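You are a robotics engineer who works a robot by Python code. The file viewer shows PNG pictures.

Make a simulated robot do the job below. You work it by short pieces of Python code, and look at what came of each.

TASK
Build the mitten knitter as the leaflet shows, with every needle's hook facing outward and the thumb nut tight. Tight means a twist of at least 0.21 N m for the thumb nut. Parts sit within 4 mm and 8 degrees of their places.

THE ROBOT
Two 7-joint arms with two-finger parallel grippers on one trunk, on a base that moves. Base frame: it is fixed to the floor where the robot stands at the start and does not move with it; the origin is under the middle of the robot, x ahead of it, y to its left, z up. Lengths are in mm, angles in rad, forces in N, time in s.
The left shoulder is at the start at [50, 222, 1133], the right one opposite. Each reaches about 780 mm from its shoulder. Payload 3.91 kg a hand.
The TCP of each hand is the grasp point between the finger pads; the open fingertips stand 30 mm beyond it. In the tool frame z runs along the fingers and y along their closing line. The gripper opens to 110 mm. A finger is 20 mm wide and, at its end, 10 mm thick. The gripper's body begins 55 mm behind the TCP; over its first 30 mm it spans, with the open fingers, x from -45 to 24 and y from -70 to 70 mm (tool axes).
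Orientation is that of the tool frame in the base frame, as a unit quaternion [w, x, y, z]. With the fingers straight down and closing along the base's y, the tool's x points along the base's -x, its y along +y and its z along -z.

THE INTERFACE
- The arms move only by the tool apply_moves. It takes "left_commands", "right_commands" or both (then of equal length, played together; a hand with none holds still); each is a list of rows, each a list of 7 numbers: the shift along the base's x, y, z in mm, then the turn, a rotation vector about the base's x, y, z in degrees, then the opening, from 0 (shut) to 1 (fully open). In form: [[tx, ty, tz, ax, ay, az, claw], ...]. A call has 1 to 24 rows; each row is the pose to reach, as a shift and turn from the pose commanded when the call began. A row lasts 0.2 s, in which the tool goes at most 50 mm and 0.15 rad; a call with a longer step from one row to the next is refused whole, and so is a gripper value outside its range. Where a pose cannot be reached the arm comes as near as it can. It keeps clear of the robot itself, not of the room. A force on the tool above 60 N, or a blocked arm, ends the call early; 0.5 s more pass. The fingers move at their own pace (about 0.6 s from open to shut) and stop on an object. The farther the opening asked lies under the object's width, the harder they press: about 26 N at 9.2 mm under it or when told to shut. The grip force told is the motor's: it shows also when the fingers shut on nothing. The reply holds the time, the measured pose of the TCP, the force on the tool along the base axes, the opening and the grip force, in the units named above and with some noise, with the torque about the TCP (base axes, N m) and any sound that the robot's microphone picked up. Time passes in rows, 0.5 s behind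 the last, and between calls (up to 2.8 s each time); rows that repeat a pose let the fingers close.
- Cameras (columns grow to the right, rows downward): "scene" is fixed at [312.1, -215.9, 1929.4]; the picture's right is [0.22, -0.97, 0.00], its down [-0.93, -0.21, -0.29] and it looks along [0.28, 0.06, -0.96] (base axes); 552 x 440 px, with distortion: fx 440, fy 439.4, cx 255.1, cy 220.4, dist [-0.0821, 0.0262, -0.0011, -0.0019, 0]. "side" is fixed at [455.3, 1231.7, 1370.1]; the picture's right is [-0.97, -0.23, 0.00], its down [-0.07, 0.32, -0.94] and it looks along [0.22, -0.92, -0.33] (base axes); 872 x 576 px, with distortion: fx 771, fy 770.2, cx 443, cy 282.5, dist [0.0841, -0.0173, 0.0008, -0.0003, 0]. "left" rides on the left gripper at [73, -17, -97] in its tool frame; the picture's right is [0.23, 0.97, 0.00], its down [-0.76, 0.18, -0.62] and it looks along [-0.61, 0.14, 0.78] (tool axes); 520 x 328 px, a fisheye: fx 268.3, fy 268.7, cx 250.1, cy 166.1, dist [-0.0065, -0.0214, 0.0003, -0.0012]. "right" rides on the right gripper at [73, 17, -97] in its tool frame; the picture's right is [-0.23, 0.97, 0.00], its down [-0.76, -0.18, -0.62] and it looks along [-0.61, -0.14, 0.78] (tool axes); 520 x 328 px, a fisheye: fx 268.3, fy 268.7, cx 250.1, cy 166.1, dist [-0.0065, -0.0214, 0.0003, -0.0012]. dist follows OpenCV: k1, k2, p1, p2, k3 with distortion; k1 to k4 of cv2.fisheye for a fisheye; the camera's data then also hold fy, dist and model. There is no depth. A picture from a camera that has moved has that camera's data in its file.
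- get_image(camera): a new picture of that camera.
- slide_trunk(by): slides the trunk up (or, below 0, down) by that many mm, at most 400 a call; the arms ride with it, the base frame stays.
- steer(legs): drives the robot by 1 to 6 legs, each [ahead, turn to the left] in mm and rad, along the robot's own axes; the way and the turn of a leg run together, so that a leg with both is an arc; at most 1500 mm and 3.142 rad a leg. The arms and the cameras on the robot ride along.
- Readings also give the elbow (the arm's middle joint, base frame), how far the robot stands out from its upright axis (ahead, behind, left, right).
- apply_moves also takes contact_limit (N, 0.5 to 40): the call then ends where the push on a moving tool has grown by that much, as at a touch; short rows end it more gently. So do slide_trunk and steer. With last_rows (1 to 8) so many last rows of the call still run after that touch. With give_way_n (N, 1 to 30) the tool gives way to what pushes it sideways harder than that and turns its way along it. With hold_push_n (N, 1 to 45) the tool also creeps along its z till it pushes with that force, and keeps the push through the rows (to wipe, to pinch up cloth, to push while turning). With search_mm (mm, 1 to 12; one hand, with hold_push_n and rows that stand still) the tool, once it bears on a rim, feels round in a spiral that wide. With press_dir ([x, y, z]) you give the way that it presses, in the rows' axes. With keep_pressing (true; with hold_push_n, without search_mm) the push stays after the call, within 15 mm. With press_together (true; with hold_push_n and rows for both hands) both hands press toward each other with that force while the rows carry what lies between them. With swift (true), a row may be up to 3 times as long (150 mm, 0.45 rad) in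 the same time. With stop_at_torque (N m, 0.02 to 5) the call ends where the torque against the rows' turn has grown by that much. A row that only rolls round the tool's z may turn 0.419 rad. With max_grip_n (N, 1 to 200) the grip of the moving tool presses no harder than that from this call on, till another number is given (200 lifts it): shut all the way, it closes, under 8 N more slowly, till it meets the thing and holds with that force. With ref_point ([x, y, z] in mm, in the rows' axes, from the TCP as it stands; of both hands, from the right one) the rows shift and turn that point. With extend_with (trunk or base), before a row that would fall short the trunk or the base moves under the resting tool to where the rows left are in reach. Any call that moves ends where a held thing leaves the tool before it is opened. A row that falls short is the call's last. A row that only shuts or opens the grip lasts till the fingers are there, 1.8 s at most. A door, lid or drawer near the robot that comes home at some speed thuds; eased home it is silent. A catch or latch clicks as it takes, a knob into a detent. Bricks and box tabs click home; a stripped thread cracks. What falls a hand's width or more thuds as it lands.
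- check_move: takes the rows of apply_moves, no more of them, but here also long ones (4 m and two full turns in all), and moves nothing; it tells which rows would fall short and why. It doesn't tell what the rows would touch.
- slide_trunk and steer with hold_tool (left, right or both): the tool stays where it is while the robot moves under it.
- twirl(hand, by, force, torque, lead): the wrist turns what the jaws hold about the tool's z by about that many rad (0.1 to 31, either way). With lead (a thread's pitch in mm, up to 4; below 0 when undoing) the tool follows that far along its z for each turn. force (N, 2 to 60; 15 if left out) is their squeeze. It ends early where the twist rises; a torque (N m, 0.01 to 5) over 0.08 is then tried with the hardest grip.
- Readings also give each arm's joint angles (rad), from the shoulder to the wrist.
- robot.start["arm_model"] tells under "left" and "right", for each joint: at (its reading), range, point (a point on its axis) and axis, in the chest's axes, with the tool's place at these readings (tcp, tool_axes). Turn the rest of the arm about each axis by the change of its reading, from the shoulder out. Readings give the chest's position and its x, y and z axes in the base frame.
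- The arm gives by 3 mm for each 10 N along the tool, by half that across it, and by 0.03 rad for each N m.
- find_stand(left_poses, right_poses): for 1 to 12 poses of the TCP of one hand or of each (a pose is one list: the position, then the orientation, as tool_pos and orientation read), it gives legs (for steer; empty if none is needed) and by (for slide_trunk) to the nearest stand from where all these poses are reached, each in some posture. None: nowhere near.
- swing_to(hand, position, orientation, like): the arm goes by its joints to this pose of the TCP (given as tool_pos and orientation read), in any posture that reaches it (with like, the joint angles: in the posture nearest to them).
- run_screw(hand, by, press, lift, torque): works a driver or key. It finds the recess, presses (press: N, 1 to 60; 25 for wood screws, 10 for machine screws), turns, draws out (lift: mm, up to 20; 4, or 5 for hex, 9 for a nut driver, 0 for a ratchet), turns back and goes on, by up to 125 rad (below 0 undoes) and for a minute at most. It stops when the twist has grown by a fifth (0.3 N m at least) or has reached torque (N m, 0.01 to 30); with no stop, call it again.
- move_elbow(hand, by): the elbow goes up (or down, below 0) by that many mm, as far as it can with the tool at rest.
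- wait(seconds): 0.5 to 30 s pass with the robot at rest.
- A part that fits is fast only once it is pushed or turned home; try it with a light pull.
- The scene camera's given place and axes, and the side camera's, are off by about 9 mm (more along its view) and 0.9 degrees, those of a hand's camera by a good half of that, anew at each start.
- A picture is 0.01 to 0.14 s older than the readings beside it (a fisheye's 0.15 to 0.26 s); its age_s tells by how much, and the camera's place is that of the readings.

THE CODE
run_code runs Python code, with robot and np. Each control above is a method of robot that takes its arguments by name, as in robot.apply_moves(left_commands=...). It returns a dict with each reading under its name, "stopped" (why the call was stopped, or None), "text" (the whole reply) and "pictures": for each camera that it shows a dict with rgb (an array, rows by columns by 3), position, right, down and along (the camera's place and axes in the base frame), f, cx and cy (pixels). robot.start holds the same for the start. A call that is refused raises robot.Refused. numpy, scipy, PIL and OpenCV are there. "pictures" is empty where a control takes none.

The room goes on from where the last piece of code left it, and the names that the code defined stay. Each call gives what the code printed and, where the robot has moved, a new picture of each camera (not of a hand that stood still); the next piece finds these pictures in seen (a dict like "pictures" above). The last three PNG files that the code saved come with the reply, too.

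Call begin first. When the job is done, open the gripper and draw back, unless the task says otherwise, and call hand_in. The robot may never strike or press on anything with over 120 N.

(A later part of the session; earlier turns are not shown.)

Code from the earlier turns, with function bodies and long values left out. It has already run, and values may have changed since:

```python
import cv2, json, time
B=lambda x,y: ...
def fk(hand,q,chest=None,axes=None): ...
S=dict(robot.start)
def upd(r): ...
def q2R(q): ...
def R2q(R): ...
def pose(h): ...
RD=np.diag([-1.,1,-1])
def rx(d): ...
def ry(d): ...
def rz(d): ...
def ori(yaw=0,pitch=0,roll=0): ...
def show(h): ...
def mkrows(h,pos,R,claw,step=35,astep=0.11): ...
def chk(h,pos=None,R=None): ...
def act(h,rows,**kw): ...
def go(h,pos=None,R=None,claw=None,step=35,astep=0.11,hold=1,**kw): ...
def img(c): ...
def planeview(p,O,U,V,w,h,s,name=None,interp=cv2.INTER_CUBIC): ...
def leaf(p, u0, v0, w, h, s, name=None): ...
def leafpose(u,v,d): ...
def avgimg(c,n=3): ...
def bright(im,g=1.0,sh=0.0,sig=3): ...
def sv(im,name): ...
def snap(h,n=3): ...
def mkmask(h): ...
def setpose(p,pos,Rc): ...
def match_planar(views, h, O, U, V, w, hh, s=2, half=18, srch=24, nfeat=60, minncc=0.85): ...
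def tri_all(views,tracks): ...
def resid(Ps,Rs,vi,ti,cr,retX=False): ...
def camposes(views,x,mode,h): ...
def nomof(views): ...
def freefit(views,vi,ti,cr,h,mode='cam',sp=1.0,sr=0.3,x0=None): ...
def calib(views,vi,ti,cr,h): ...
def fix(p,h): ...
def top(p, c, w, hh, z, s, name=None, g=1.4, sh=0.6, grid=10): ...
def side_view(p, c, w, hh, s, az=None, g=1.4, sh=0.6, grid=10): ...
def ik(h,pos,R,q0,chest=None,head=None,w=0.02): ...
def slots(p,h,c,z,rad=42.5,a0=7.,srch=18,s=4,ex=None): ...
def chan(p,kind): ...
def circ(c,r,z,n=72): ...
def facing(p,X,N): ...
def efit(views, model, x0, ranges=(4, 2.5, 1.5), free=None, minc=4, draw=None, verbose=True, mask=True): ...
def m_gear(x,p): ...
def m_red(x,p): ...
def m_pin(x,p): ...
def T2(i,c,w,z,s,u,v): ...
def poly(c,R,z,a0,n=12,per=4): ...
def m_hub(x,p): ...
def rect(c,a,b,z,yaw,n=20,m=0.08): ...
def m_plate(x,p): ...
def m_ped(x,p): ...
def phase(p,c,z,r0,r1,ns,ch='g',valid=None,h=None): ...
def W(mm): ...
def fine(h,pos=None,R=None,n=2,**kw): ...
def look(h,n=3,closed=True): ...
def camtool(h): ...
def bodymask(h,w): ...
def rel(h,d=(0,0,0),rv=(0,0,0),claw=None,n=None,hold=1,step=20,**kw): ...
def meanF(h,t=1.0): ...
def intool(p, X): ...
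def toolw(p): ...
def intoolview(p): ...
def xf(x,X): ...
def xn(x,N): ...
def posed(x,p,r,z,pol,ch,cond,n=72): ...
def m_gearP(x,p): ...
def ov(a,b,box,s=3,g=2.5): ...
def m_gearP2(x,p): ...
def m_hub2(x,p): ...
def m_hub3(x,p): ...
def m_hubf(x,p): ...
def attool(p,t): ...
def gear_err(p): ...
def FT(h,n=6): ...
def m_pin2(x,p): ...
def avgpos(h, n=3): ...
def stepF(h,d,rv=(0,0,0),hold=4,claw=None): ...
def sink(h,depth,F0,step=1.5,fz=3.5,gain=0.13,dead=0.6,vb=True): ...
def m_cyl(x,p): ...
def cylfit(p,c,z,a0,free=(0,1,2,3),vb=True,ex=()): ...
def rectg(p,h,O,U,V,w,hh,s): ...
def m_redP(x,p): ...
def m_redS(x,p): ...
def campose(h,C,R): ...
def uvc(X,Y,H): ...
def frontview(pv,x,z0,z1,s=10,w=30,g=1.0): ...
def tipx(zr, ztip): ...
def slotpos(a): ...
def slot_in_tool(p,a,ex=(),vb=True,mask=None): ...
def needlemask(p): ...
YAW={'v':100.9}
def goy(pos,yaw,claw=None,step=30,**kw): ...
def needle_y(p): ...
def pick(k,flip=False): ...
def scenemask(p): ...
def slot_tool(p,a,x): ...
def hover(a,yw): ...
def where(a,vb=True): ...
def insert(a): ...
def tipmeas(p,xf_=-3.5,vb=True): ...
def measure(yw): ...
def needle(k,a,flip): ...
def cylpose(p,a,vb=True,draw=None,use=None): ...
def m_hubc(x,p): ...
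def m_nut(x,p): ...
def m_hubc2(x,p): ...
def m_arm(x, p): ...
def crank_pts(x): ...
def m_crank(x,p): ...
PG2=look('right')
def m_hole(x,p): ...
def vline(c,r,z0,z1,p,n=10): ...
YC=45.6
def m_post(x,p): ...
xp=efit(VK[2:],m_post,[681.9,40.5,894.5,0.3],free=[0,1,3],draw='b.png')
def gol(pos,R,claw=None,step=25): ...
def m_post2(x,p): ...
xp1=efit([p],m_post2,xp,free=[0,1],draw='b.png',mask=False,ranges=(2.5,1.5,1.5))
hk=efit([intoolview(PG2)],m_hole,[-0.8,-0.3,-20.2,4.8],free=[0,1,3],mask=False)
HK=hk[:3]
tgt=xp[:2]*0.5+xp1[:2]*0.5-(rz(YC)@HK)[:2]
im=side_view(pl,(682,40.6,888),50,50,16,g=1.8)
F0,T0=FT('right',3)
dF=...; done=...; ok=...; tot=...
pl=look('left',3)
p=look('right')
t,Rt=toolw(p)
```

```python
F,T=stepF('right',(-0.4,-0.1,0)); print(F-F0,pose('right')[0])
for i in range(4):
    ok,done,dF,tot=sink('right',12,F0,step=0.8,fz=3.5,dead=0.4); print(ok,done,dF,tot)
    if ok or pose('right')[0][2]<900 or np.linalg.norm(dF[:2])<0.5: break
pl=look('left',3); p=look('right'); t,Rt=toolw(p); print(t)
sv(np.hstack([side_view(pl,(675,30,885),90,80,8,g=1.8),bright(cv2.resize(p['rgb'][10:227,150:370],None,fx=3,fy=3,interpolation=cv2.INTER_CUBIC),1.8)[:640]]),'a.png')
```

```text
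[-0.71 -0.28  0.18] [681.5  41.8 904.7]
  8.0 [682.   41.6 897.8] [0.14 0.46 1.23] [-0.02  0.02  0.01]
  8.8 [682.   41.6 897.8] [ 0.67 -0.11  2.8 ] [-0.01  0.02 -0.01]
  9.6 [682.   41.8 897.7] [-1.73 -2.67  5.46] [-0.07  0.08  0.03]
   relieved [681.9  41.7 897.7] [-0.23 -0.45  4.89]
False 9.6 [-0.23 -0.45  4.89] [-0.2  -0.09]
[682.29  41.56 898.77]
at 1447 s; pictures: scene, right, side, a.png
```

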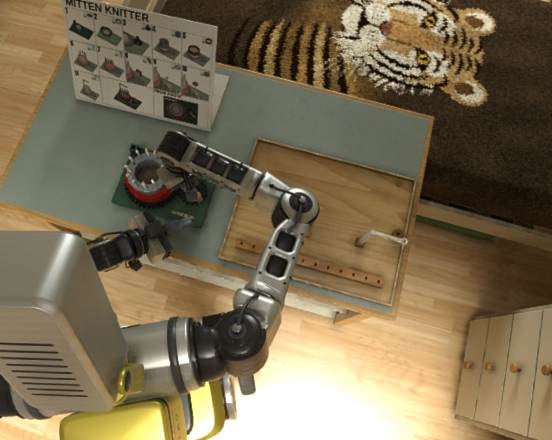

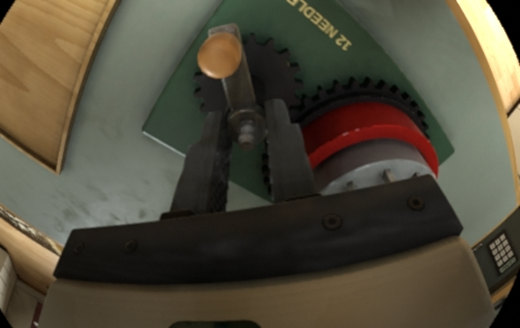

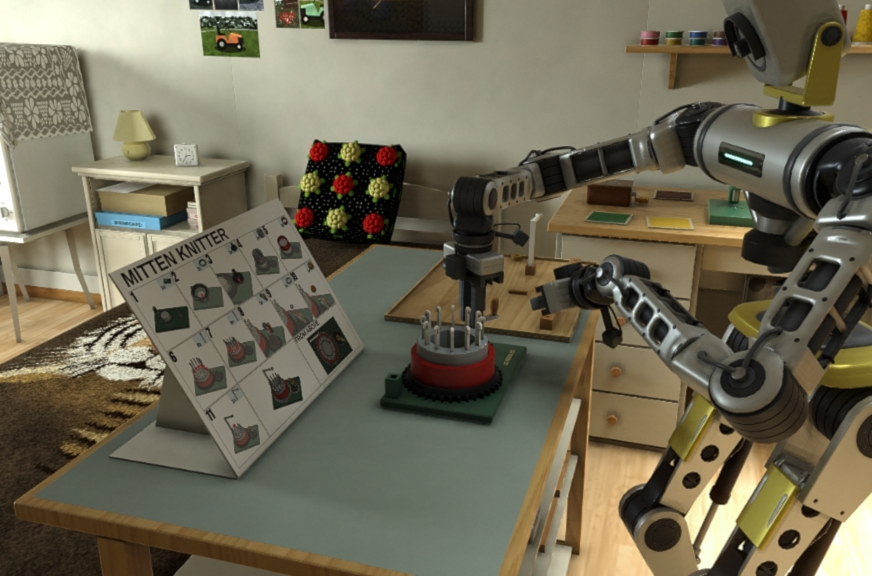

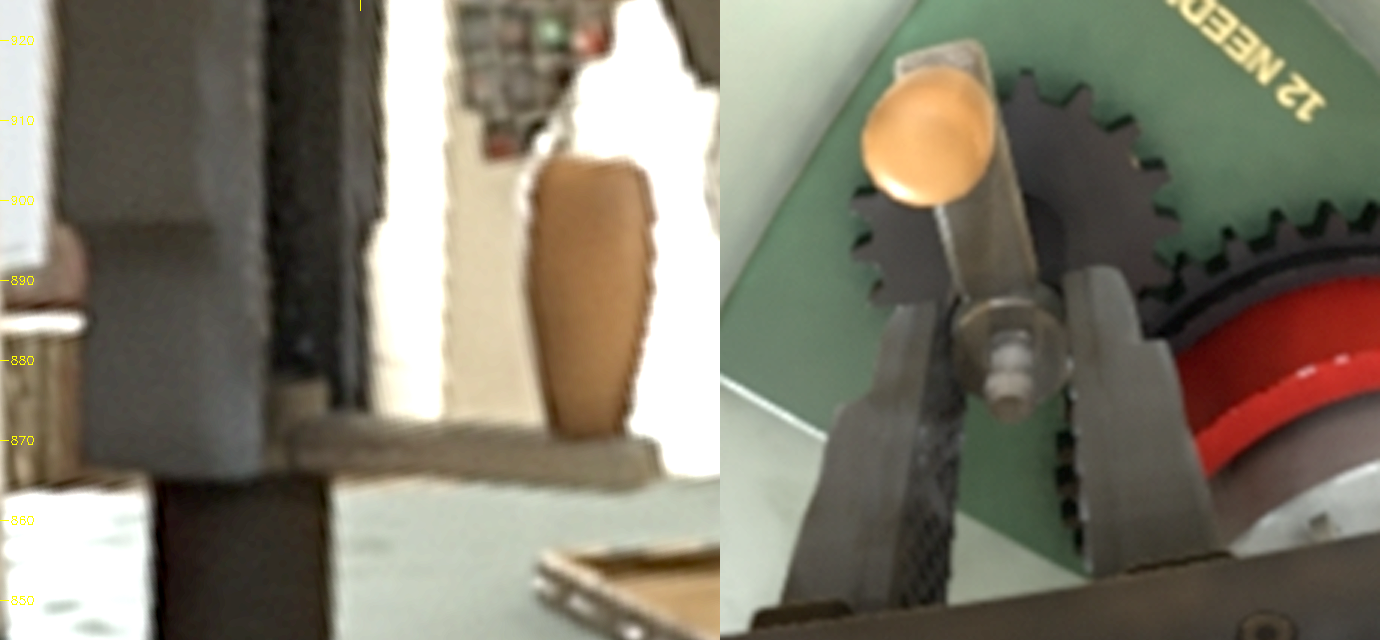

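```python
rel('right',(0,0,1.0),n=1,hold=2); print(meanF('right')-F0)
rel('right',claw=W(26),n=2,hold=1); rel('right',claw=W(40),n=1,hold=2)
r=rel('right',(0,0,35),step=6,contact_limit=3)
pl=look('left',3); PC=look('right'); t,Rt=toolw(PC); print(t)
sv(np.hstack([side_view(pl,(675,30,885),90,80,8,g=1.8),top(PC,(668,26),80,80,875,8,g=1.8)]),'a.png')
for b,hd in[((188.4,-4),.396),((188.4,-60),.396),((188.4,-70),.45)]:
  for cz in(1160,1120):
    print(b,hd,cz,[round(ik('right',np.array(P_),ori(y_),np.array(S['right_joint angles']),chest=[b[0],b[1]+3,cz],head=hd)[1],1) for P_,y_ in[((826,-505,836),0),((836,-515,836),0),((682,41,990),45),((765,227,990),0),((765,227,930),0)]])
```

```text
[ 0.26 -0.07  3.08]
[682.37  41.67 931.95]
(188.4, -4) 0.396 1160 [np.float64(18.7), np.float64(28.7), np.float64(0.0), np.float64(15.1), np.float64(15.8)]
(188.4, -4) 0.396 1120 [np.float64(13.1), np.float64(23.1), np.float64(0.0), np.float64(17.0), np.float64(14.8)]
(188.4, -60) 0.396 1160 [np.float64(0.0), np.float64(8.4), np.float64(0.0), np.float64(43.7), np.float64(44.5)]
(188.4, -60) 0.396 1120 [np.float64(0.0), np.float64(2.7), np.float64(0.0), np.float64(45.5), np.float64(43.5)]
(188.4, -70) 0.45 1160 [np.float64(0.0), np.float64(1.3), np.float64(0.0), np.float64(40.2), np.float64(41.0)]
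(188.4, -70) 0.45 1120 [np.float64(0.0), np.float64(0.0), np.float64(0.0), np.float64(42.0), np.float64(40.0)]
at 1454 s; pictures: scene, right, side, a.png
```

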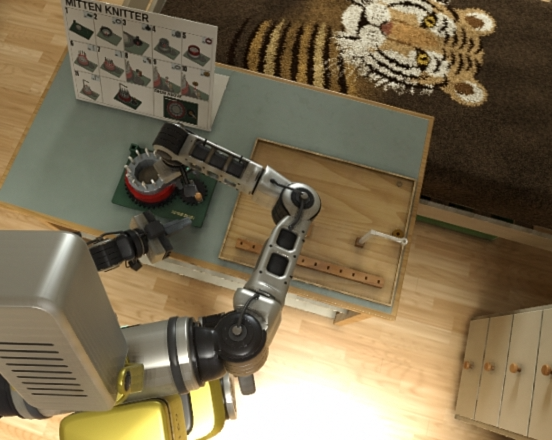

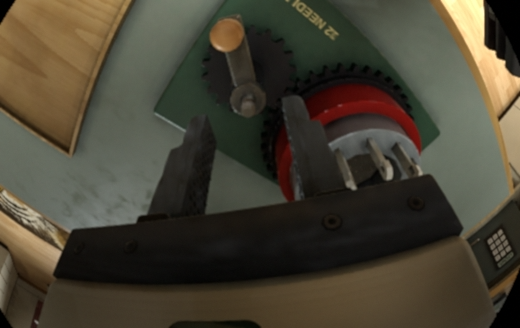

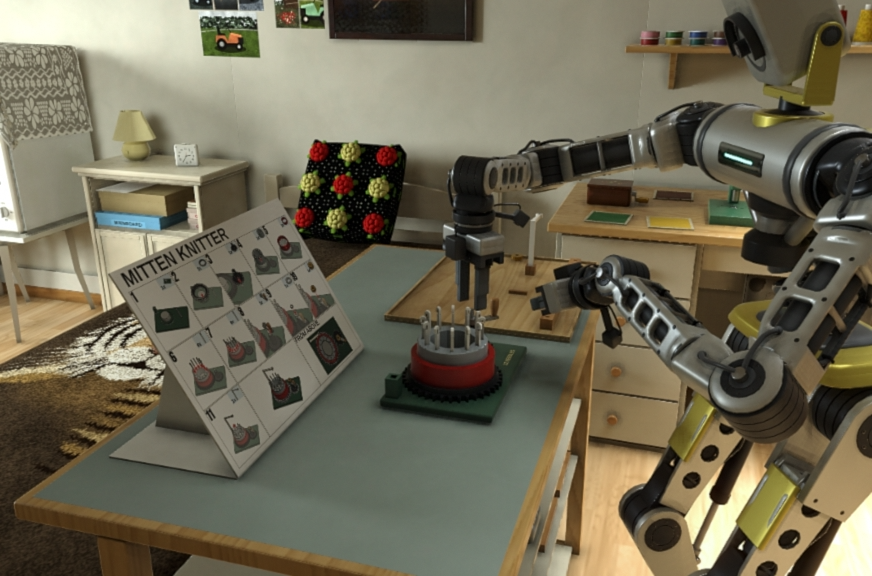

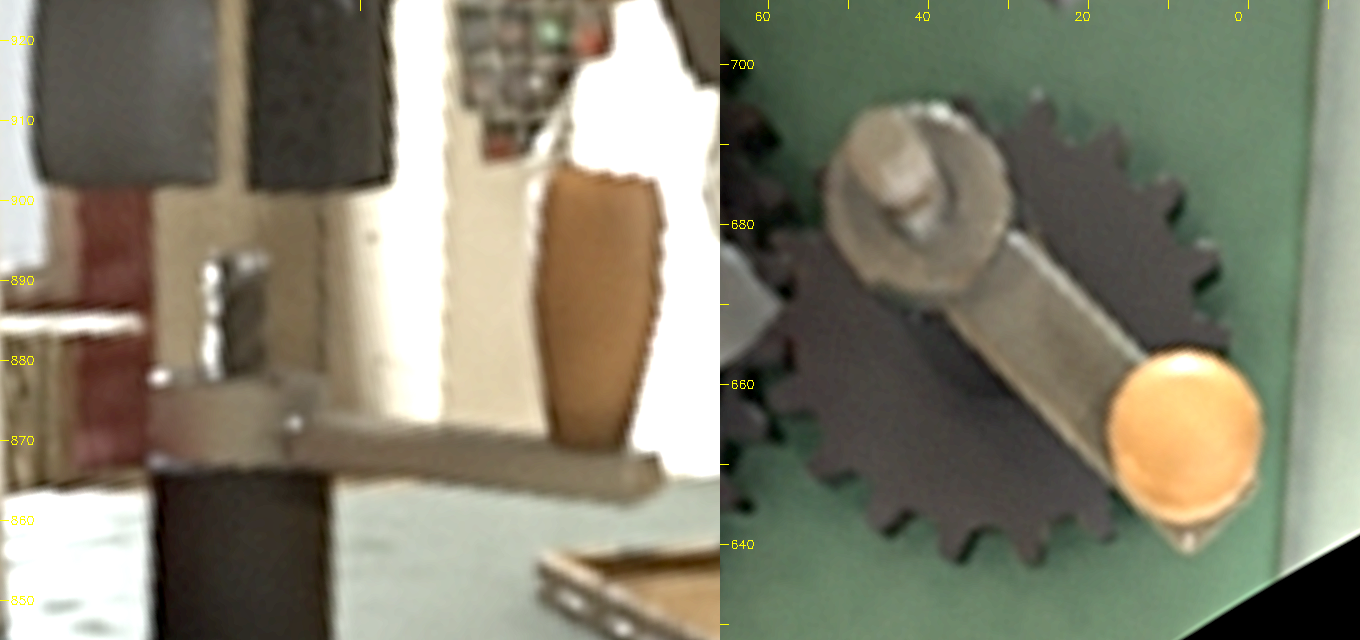

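```python
goy((660,-40,1030),20)
gol((520,120,1000),ori(-35,62))
r=upd(robot.steer(legs=[[-180,0],[0,-0.396],[166,0],[0,0.42]])); print(r['stopped']); show('right'); show('left')
YAW['v']=float(np.degrees(np.arctan2((pose('right')[1]@RD.T)[1,0],(pose('right')[1]@RD.T)[0,0]))); print(YAW)
```

```text
None
right t 1461.9 p [ 663.1  -95.9 1030.3] ypr [21.56 -0.05  0.36] F [-0.4, -0.6, -0.1] T [-0.01, 0.0, 0.0] w 40.5 g 0.0 stop None
   q [1.41, 0.883, -1.175, 1.897, 1.564, -1.857, 1.044] elb [598.9, -363.5, 1138.2] base [193.2, -65.5, 0.426] chest [191.4, -68.7, 1162.8]
left t 1461.9 p [ 516.5   57.8 1000.4] ypr [-34.06  62.17   0.46] F [-0.3, -0.3, 0.6] T [-0.01, 0.03, -0.01] w 0.0 g 17.6 stop None
   q [0.784, 0.679, -1.124, 2.423, 0.545, -0.979, 0.576] elb [237.6, 385.9, 996.0] base [193.2, -65.5, 0.426] chest [191.4, -68.7, 1162.8]
{'v': 21.563384830139032}
at 1462 s; pictures: scene, right, left, side
```

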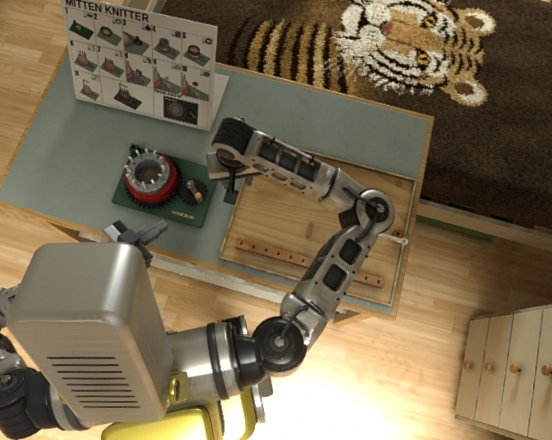

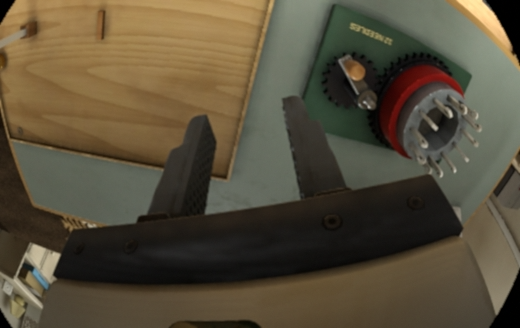

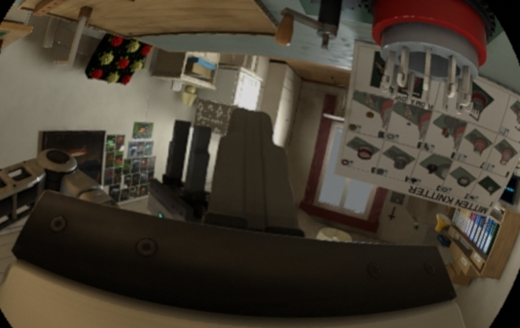

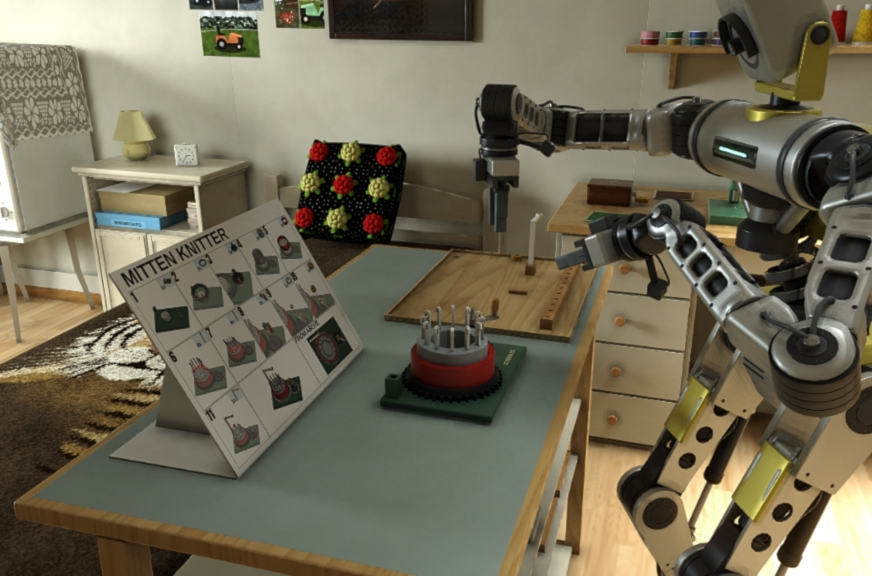

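```python
goy((740,-330,1010),-4,claw=W(34))
goy((810,-495,940),-4,step=25); VW=[look('right')]
goy((824,-505,875),-4,step=15); VW.append(look('right'))
sv(np.hstack([top(p,(822,-508),70,70,807.5,10,g=1.2) for p in VW]),'a.png'); show('right')
```

```text
right t 1469.0 p [ 825.3 -505.1  874.6] ypr [-4.24 -0.    0.11] F [0.0, 0.4, 0.1] T [0.02, 0.0, 0.02] w 34.2 g 0.0 stop None
   q [1.073, 1.185, -1.112, 0.656, 1.466, -1.421, -0.063] elb [544.2, -445.7, 1108.2] base [193.1, -65.4, 0.428] chest [191.3, -68.5, 1162.8]
at 1469 s; pictures: scene, right, side, a.png
```

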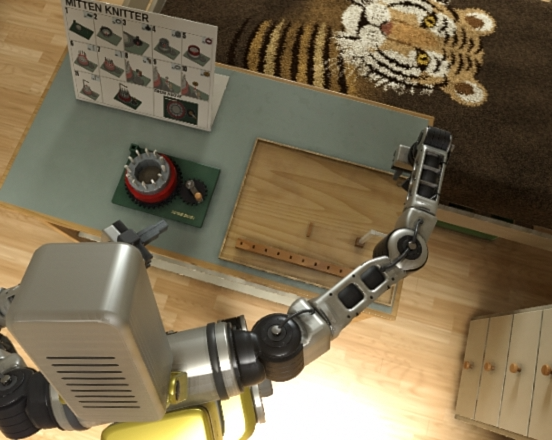

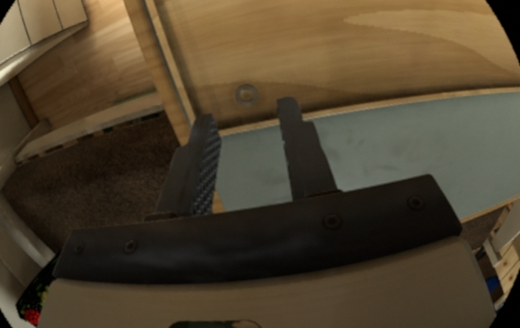

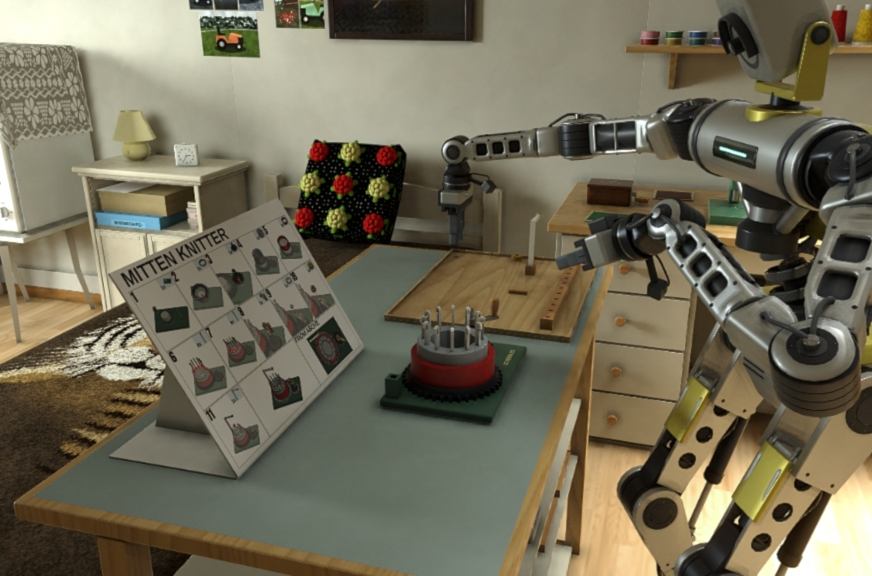

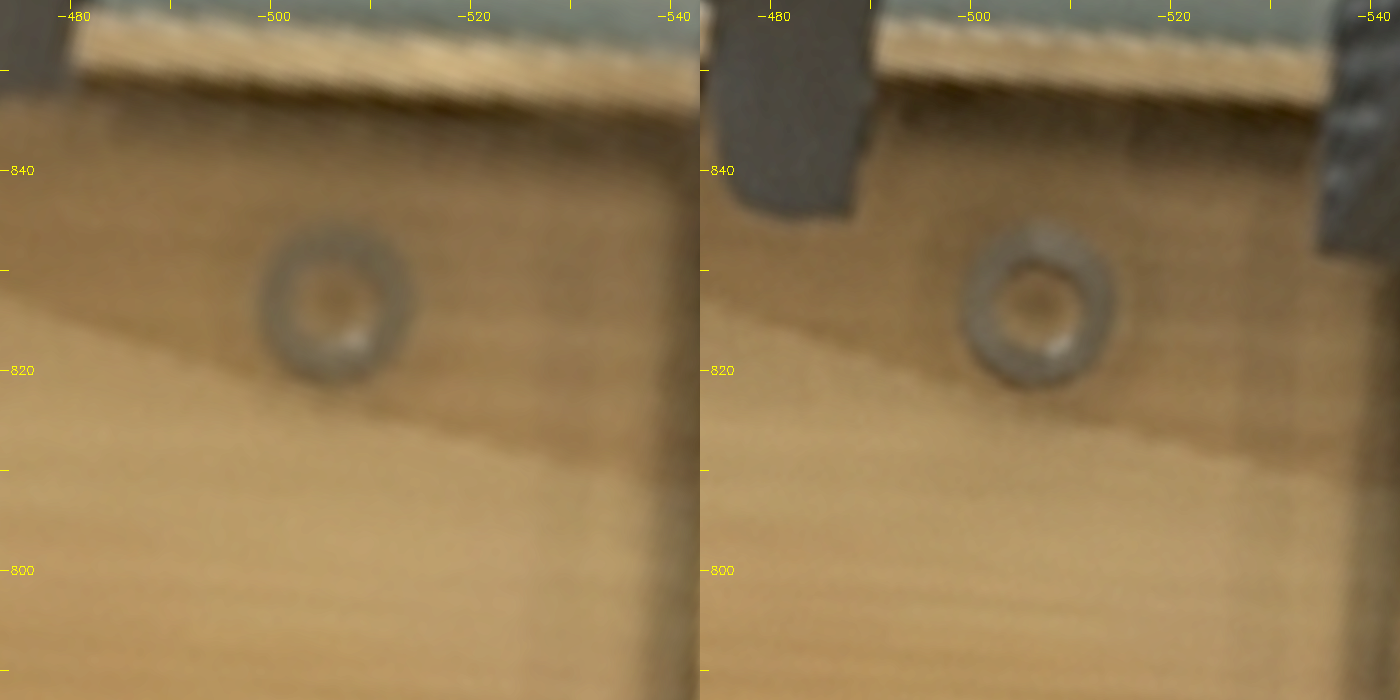

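```python
def m_wash(x,p):
    # x: cx,cy,zmid,ro,ri
    X,N=circ(x[:2],x[3],x[2],48); X2,N2=circ(x[:2],x[4],x[2],32)
    return [(X,N,1,'rb',np.ones(len(X),bool)),(X2,N2,-1,'rb',np.ones(len(X2),bool))]
xw=efit(VW,m_wash,[826.5,-507,807.2,8,4.2],free=[0,1,3,4],ranges=(2.5,1.5,1.5))
t,Rt=toolw(VW[-1]); x_=efit(VW[-1:],m_wash,xw,free=[0,1],ranges=(2.5,1.5,1.5))
r=rel('right',np.r_[x_[:2]-t[:2],850-t[2]],claw=W(26),step=8,contact_limit=3)
p=look('right'); x_=efit([p],m_wash,x_,free=[0,1],ranges=(2.5,1.5,1.5)); t,Rt=toolw(p); print(t,x_[:2]-t[:2])
F0,T0=FT('right',3)
r=rel('right',np.r_[x_[:2]-t[:2],839-t[2]],step=3,contact_limit=3)
p=look('right'); x_=efit([p],m_wash,x_,free=[0,1],ranges=(2.5,1.5,1.5)); t,Rt=toolw(p); print(t,x_[:2]-t[:2],meanF('right')-F0); show('right')
sv(bright(cv2.resize(p['rgb'][40:200,170:330],None,fx=5,fy=5,interpolation=cv2.INTER_CUBIC),1.2),'a.png')
```

```text
fit [ 826.55 -506.76  807.2     8.03    4.01] n 160 med 0.23
fit [ 826.43 -506.8   807.2     8.03    4.01] n 80 med 0.24
fit [ 827.32 -506.96  807.2     8.03    4.01] n 45 med 0.25
[ 826.64 -506.37  850.51] [ 0.68 -0.58]
fit [ 826.53 -506.62  807.2     8.03    4.01] n 18 med 0.23
[ 827.   -506.94  837.89] [-0.47  0.32] [-0.26  0.32  0.19]
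right t 1475.2 p [ 826.1 -507.5  838.5] ypr [-4.24 -0.    0.11] F [0.0, -0.2, -0.4] T [0.01, 0.0, -0.02] w 26.1 g 0.2 stop None
   q [1.026, 1.1, -1.1, 0.51, 1.475, -1.349, -0.136] elb [558.4, -427.2, 1095.4] base [193.1, -65.4, 0.428] chest [191.3, -68.5, 1162.8]
at 1475 s; pictures: scene, right, side, a.png
```

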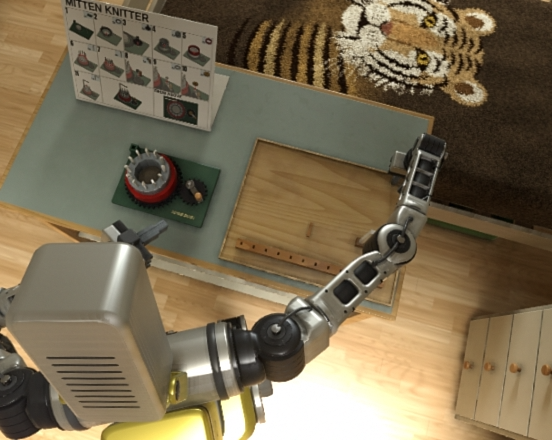

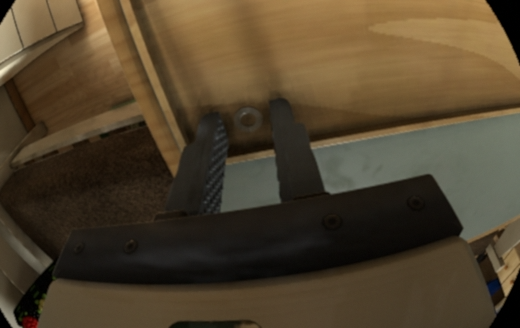

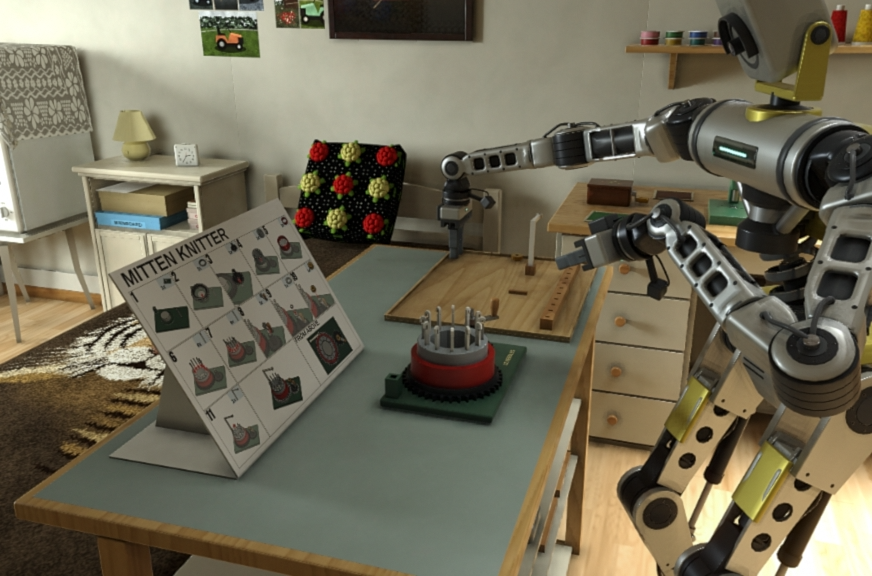

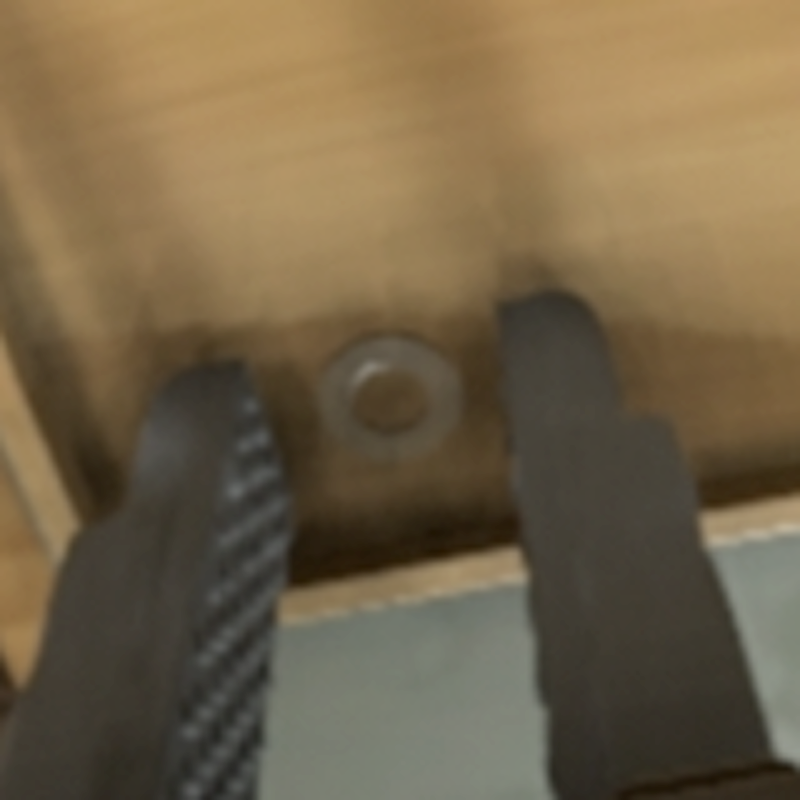

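```python
ok,done,dF,tot=sink('right',4,F0,step=0.5,fz=1.0); print(ok,done,dF,pose('right')[0])
assert not ok
PW0=look('right'); print(toolw(PW0)[0])
rel('right',claw=W(19),n=3,hold=1); print(meanF('right')-F0)
rel('right',claw=0,n=1,hold=6,max_grip_n=14); print(meanF('right')-F0); show('right')
PW1=look('right')
r=rel('right',(0,0,8),step=2); PW2=look('right'); show('right')
sv(np.hstack([bright(cv2.resize(p['rgb'][80:170,205:295],None,fx=6,fy=6,interpolation=cv2.INTER_CUBIC),1.3) for p in (PW0,PW1,PW2)]),'a.png')
```

```text
2.5 [ 827.9 -506.4  836.1] [-0.15 -0.12  1.92] [0.   0.01 0.  ]
False 2.5 [-0.15 -0.12  1.92] [ 827.9 -506.4  836.1]
[ 827.54 -506.93  836.35]
[-0.26 -0.39  0.18]
[0.48 0.04 2.65]
right t 1486.3 p [ 827.9 -506.3  836.1] ypr [-4.24  0.11  0.  ] F [0.9, -0.9, 3.5] T [0.05, 0.02, 0.01] w 14.5 g 13.8 stop None
   q [1.025, 1.093, -1.098, 0.499, 1.475, -1.346, -0.141] elb [554.9, -427.9, 1088.1] base [193.1, -65.4, 0.428] chest [191.2, -68.4, 1162.8]
right t 1488.6 p [ 825.4 -505.6  843.1] ypr [-4.24  0.11  0.  ] F [-0.5, -0.3, 0.0] T [-0.01, -0.03, 0.0] w 14.5 g 13.4 stop None
   q [1.03, 1.112, -1.096, 0.536, 1.47, -1.361, -0.124] elb [555.5, -433.5, 1097.0] base [193.1, -65.4, 0.428] chest [191.3, -68.5, 1162.8]
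at 1489 s; pictures: scene, right, side, a.png
```

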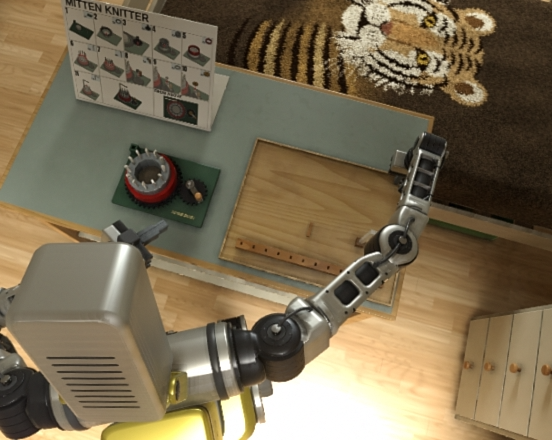

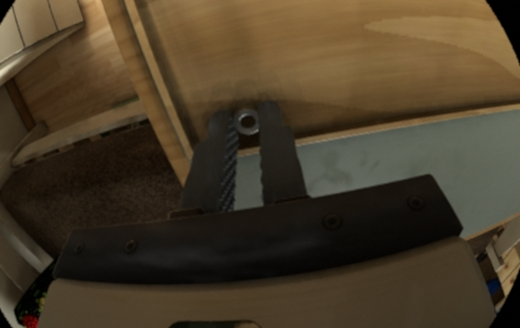

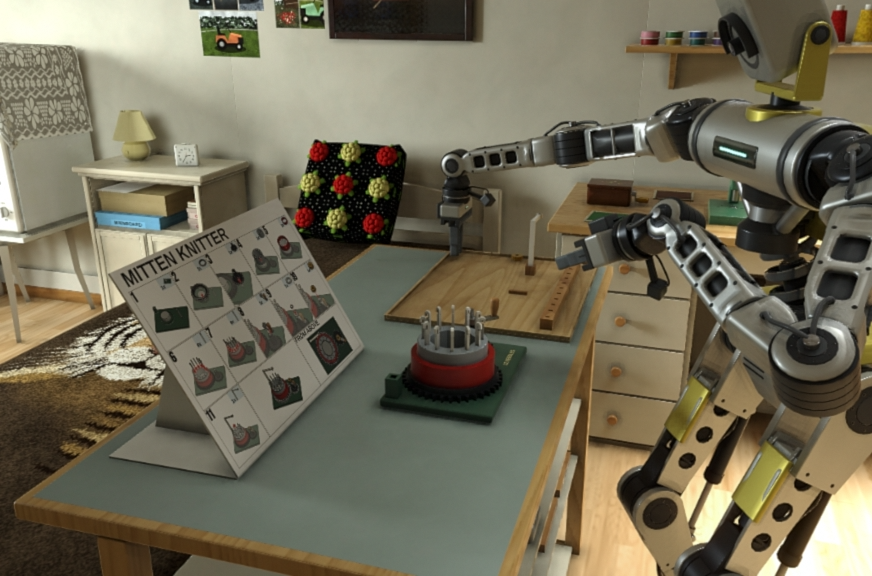

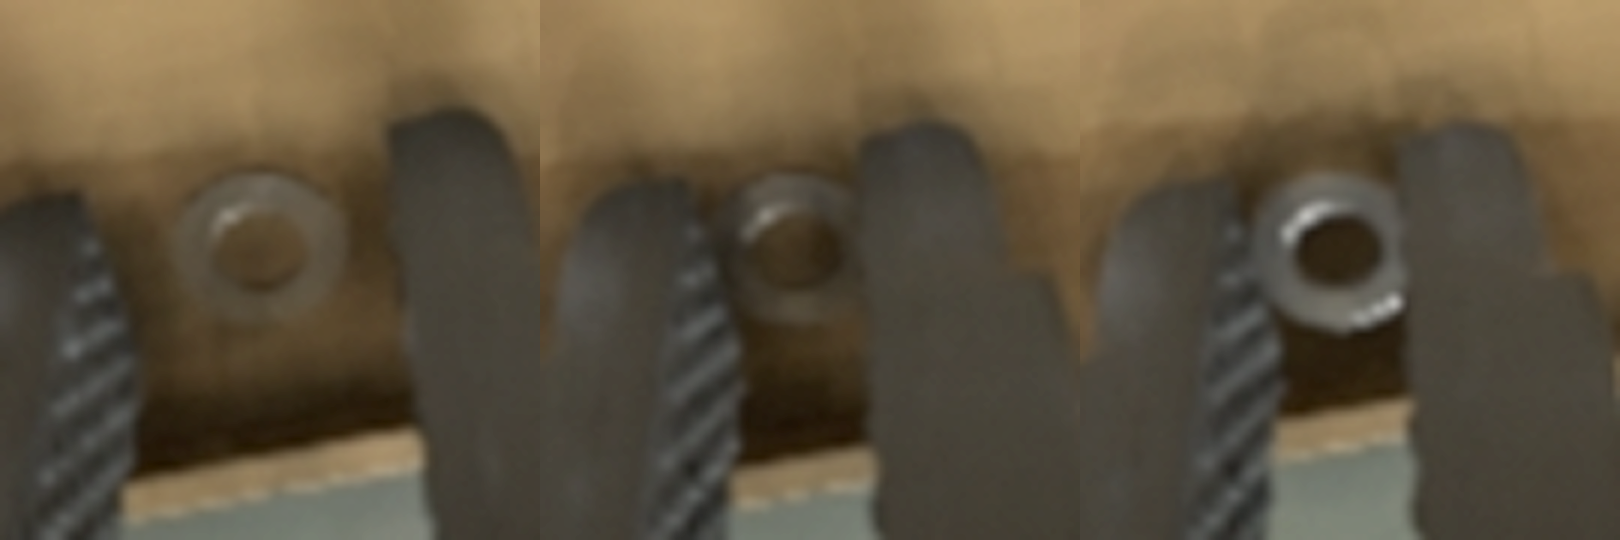

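```python
rel('right',(-15,8,12),step=5)
PW3=look('right',4)
def m_washP(x,p):
    R=ry(x[5]); out=[]
    X,N=circ((0,0),x[3],0,48); k=(abs(X[:,1])<6); out.append((X@R.T+x[:3],N@R.T,1,'rb',k))
    X,N=circ((0,0),x[4],0,32); out.append((X@R.T+x[:3],N@R.T,-1,'rb',np.ones(32,bool)))
    return out
for p in (PW0,PW1,PW2,PW3): xwt=efit([intoolview(p)],m_washP,[-1,0,-29.2,8,4,0],free=[0,1,5],mask=False,ranges=(2.5,1.5,1.5),draw='b.png')
gol((540,60,950),ori(-42,62)); gol((560,30,912),ori(-45,62))
sv(np.hstack([bright(cv2.resize(p['rgb'][80:170,205:295],None,fx=6,fy=6,interpolation=cv2.INTER_CUBIC),1.3) for p in (PW0,PW2,PW3)]),'a.png'); show('left')
```

```text
fit [  0.36  -0.41 -29.2    8.     4.   -20.33] n 14 med 0.08
fit [  0.24  -1.   -29.2    8.     4.   -18.67] n 10 med 0.19
fit [  1.07  -0.71 -29.2    8.     4.   -22.13] n 16 med 0.35
fit [  0.21  -0.22 -29.2    8.     4.    -2.7 ] n 56 med 0.24
left t 1492.7 p [559.   29.  910.7] ypr [-44.87  61.88  -0.4 ] F [0.1, 0.3, -0.2] T [-0.03, 0.02, 0.01] w 0.0 g 17.9 stop None
   q [0.787, 0.586, -1.309, 2.051, 0.712, -0.602, 0.227] elb [250.4, 366.9, 986.8] base [193.2, -65.4, 0.428] chest [190.5, -68.4, 1164.5]
at 1493 s; pictures: scene, right, left, side, b.png, a.png
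```

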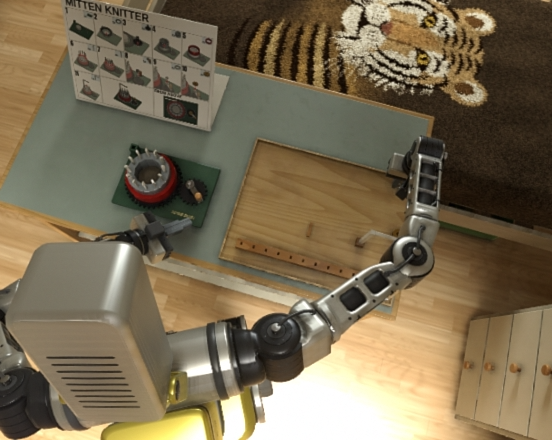

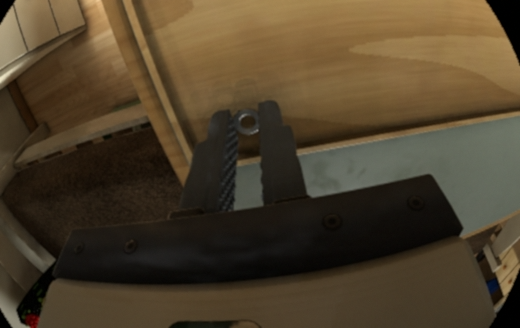

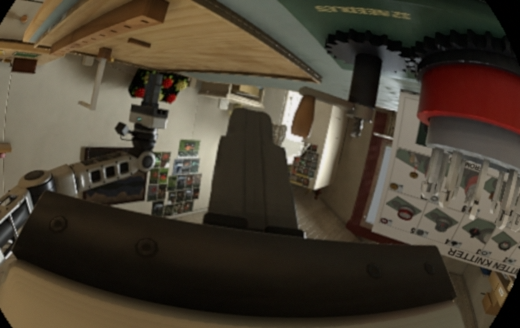

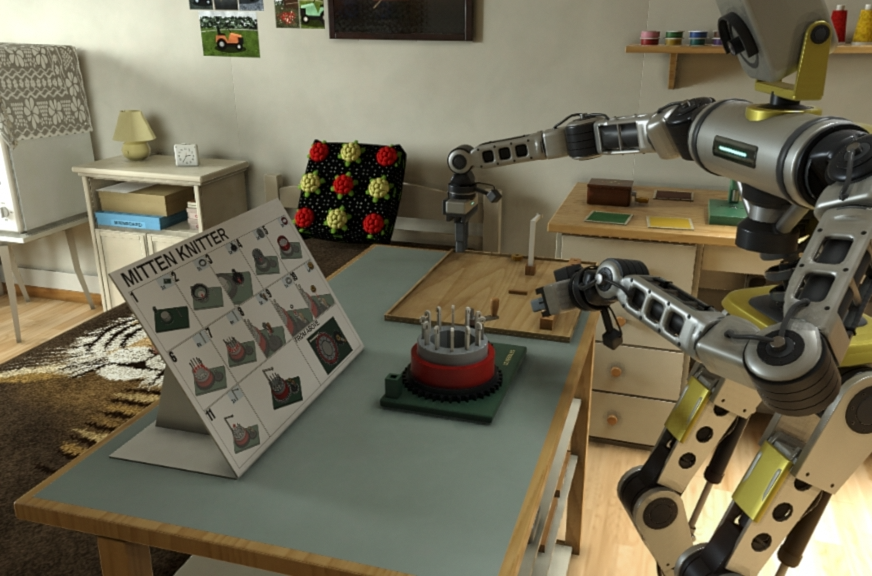

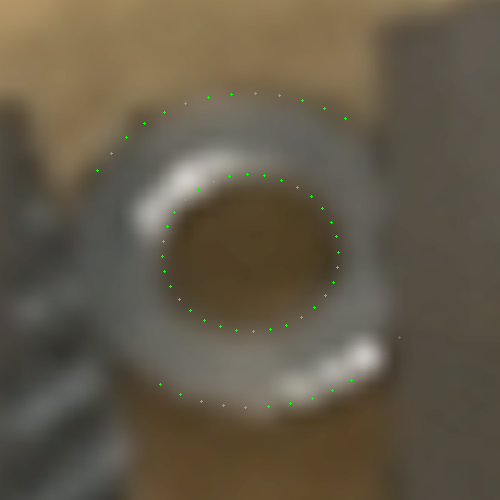

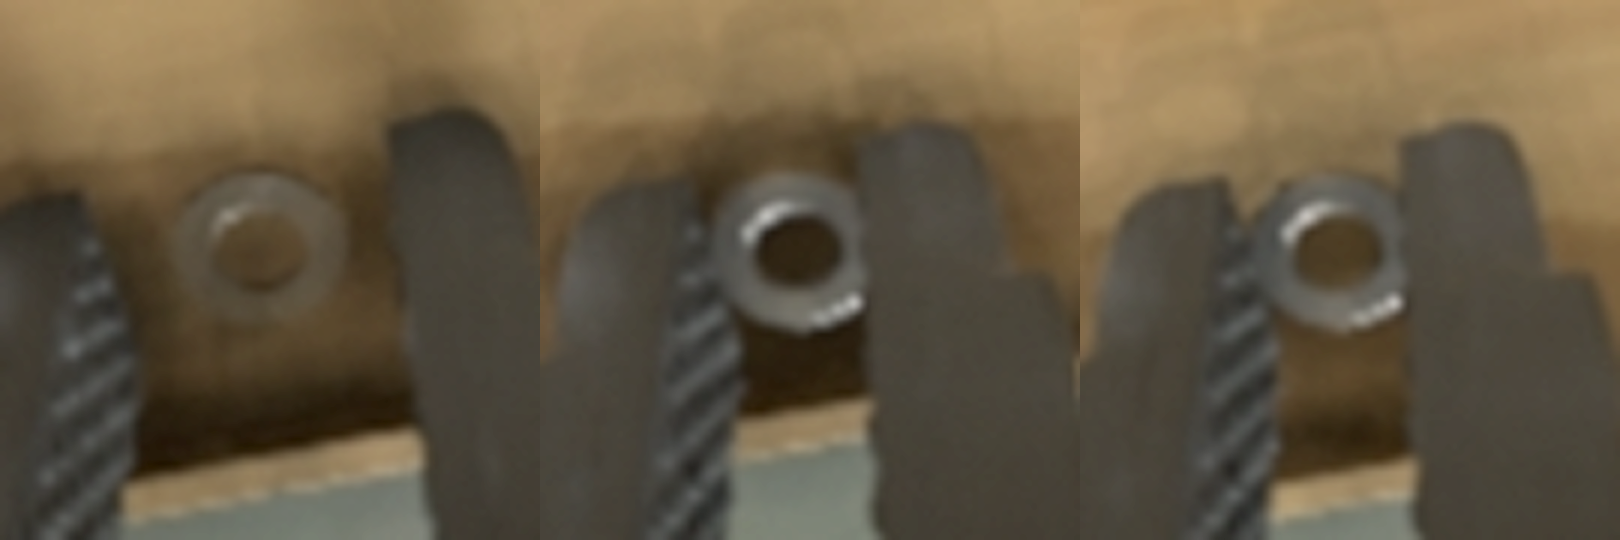

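```python
HW=np.array([0.21,-0.22,-29.2]); YW=162
goy((790,-470,1000),-4,step=20)
goy((740,-250,1000),60,step=25)
goy((720,-40,990),YW,step=25)
goy(np.r_[xp[:2]+(rz(YW)@[14,0,0])[:2],950],YW,step=15)
goy(np.r_[xp[:2]+(rz(YW)@[14,0,0])[:2],930],YW,step=6,contact_limit=3)
pl=look('left',3); p=look('right',4); t,Rt=toolw(p); print(t); show('right')
sv(np.hstack([side_view(pl,(682,41,892),50,50,14,g=1.8),bright(cv2.resize(p['rgb'][60:160,195:305],None,fx=7,fy=7,interpolation=cv2.INTER_CUBIC),1.6)]),'a.png')
```

```text
[669.7   45.93 929.26]
right t 1505.5 p [670.1  47.2 929. ] ypr [161.94  -0.13   0.1 ] F [1.0, 0.3, -1.2] T [0.0, 0.03, -0.03] w 14.5 g 13.7 stop None
   q [1.286, 0.429, -1.306, 1.51, 1.3, -1.696, -1.372] elb [618.0, -236.1, 1087.9] base [193.1, -65.4, 0.428] chest [190.8, -68.2, 1164.1]
at 1506 s; pictures: scene, right, side, a.png
```

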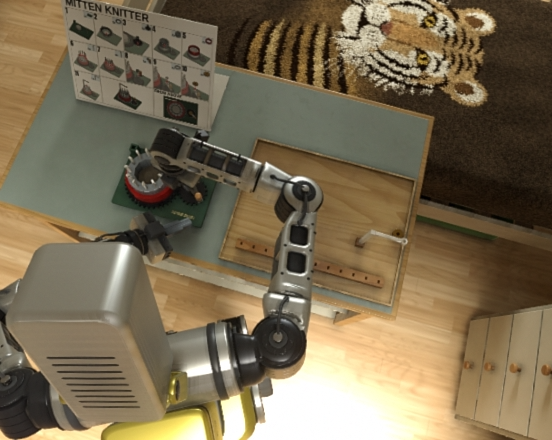

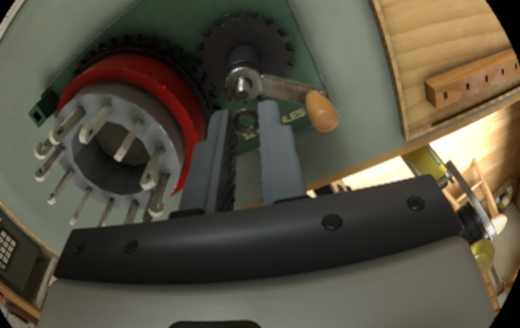

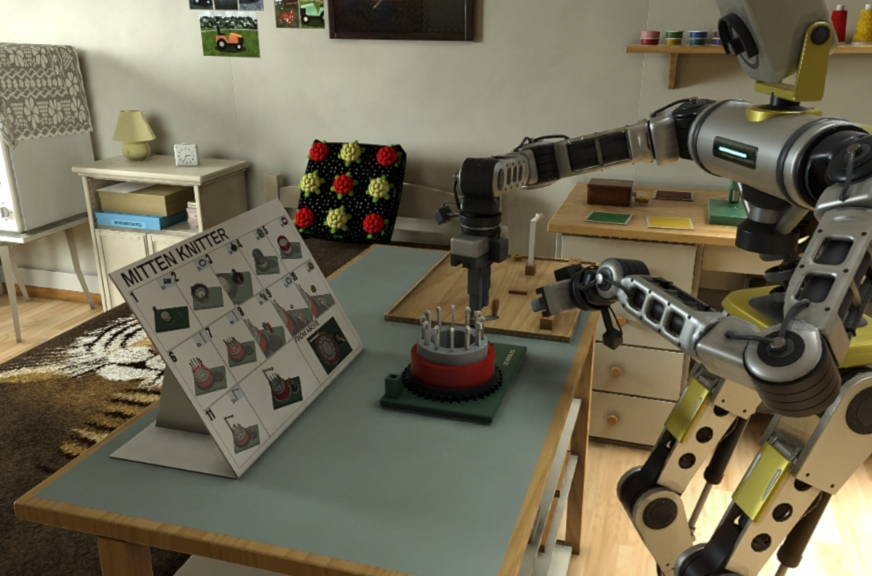

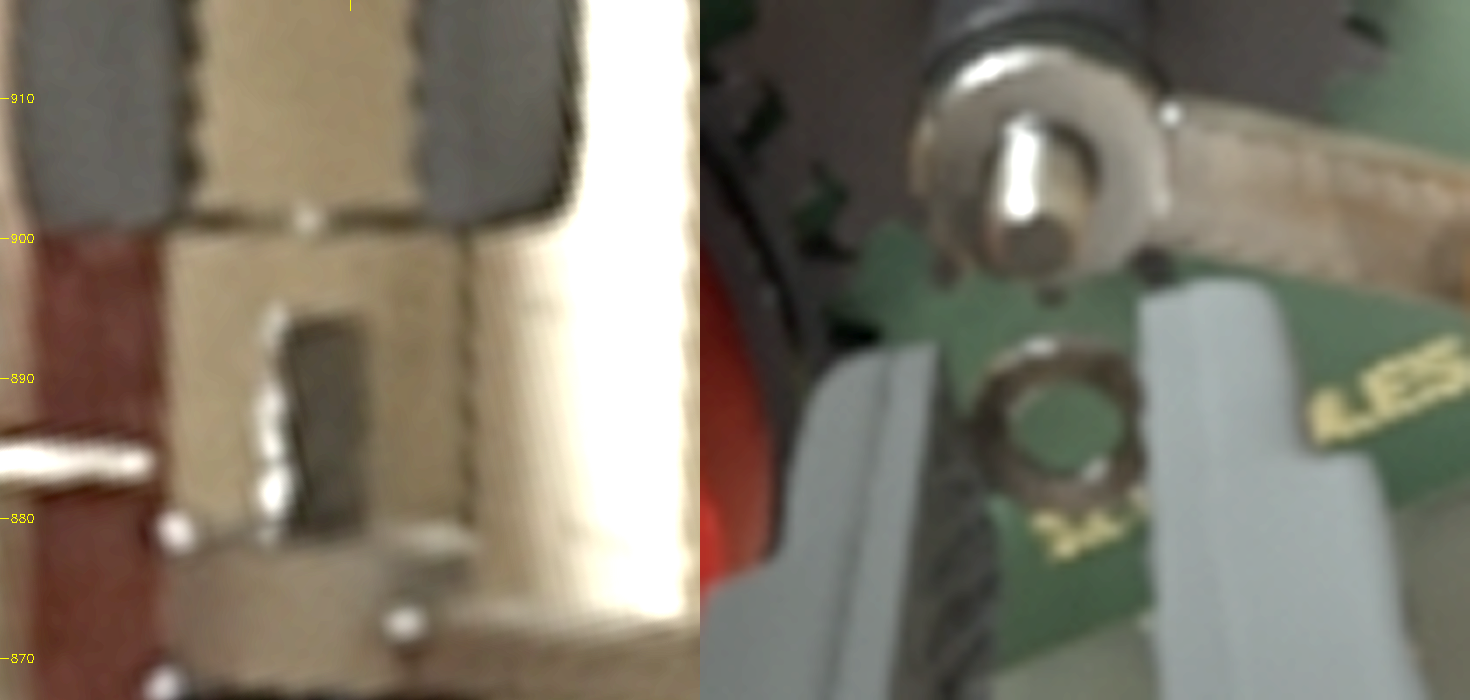

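```python
def tv(p,c,w,z,s=20,g=1.6,marks=()):
    im=bright(planeview(intoolview(p),[c[0]-w/2,c[1]-w/2,z],[0,1,0],[1,0,0],w,w,s),g,0.6,s*0.6)
    for (cx,cy,r_) in marks: cv2.circle(im,(int((cy-c[1]+w/2)*s*16),int((cx-c[0]+w/2)*s*16)),int(r_*s*16),(255,0,0),1,cv2.LINE_AA,4)
    for k in range(int(np.ceil((c[0]-w/2)/2))*2,int(c[0]+w/2)+1,2):
        v=int((k-c[0]+w/2)*s); cv2.line(im,(0,v),(8,v),(255,255,0),1); cv2.putText(im,str(k),(10,v+4),0,0.4,(255,255,0),1)
    for k in range(int(np.ceil((c[1]-w/2)/2))*2,int(c[1]+w/2)+1,2):
        u=int((k-c[1]+w/2)*s); cv2.line(im,(u,0),(u,8),(255,255,0),1); cv2.putText(im,str(k),(u-6,20),0,0.4,(255,255,0),1)
    return im
e=rz(YW).T@(np.r_[xp[:2],894.5]-t); print('post in tool by world',e)
sv(np.hstack([tv(p,(-14,0),30,-35.3,24,marks=[(e[0],e[1],4)]),tv(p,(0,0),30,-29.2,24,marks=[(HW[0],HW[1],8),(HW[0],HW[1],4.2)])]),'a.png')
```

```text
post in tool by world [-13.37   0.76 -34.76]
at 1506 s; pictures: a.png
```

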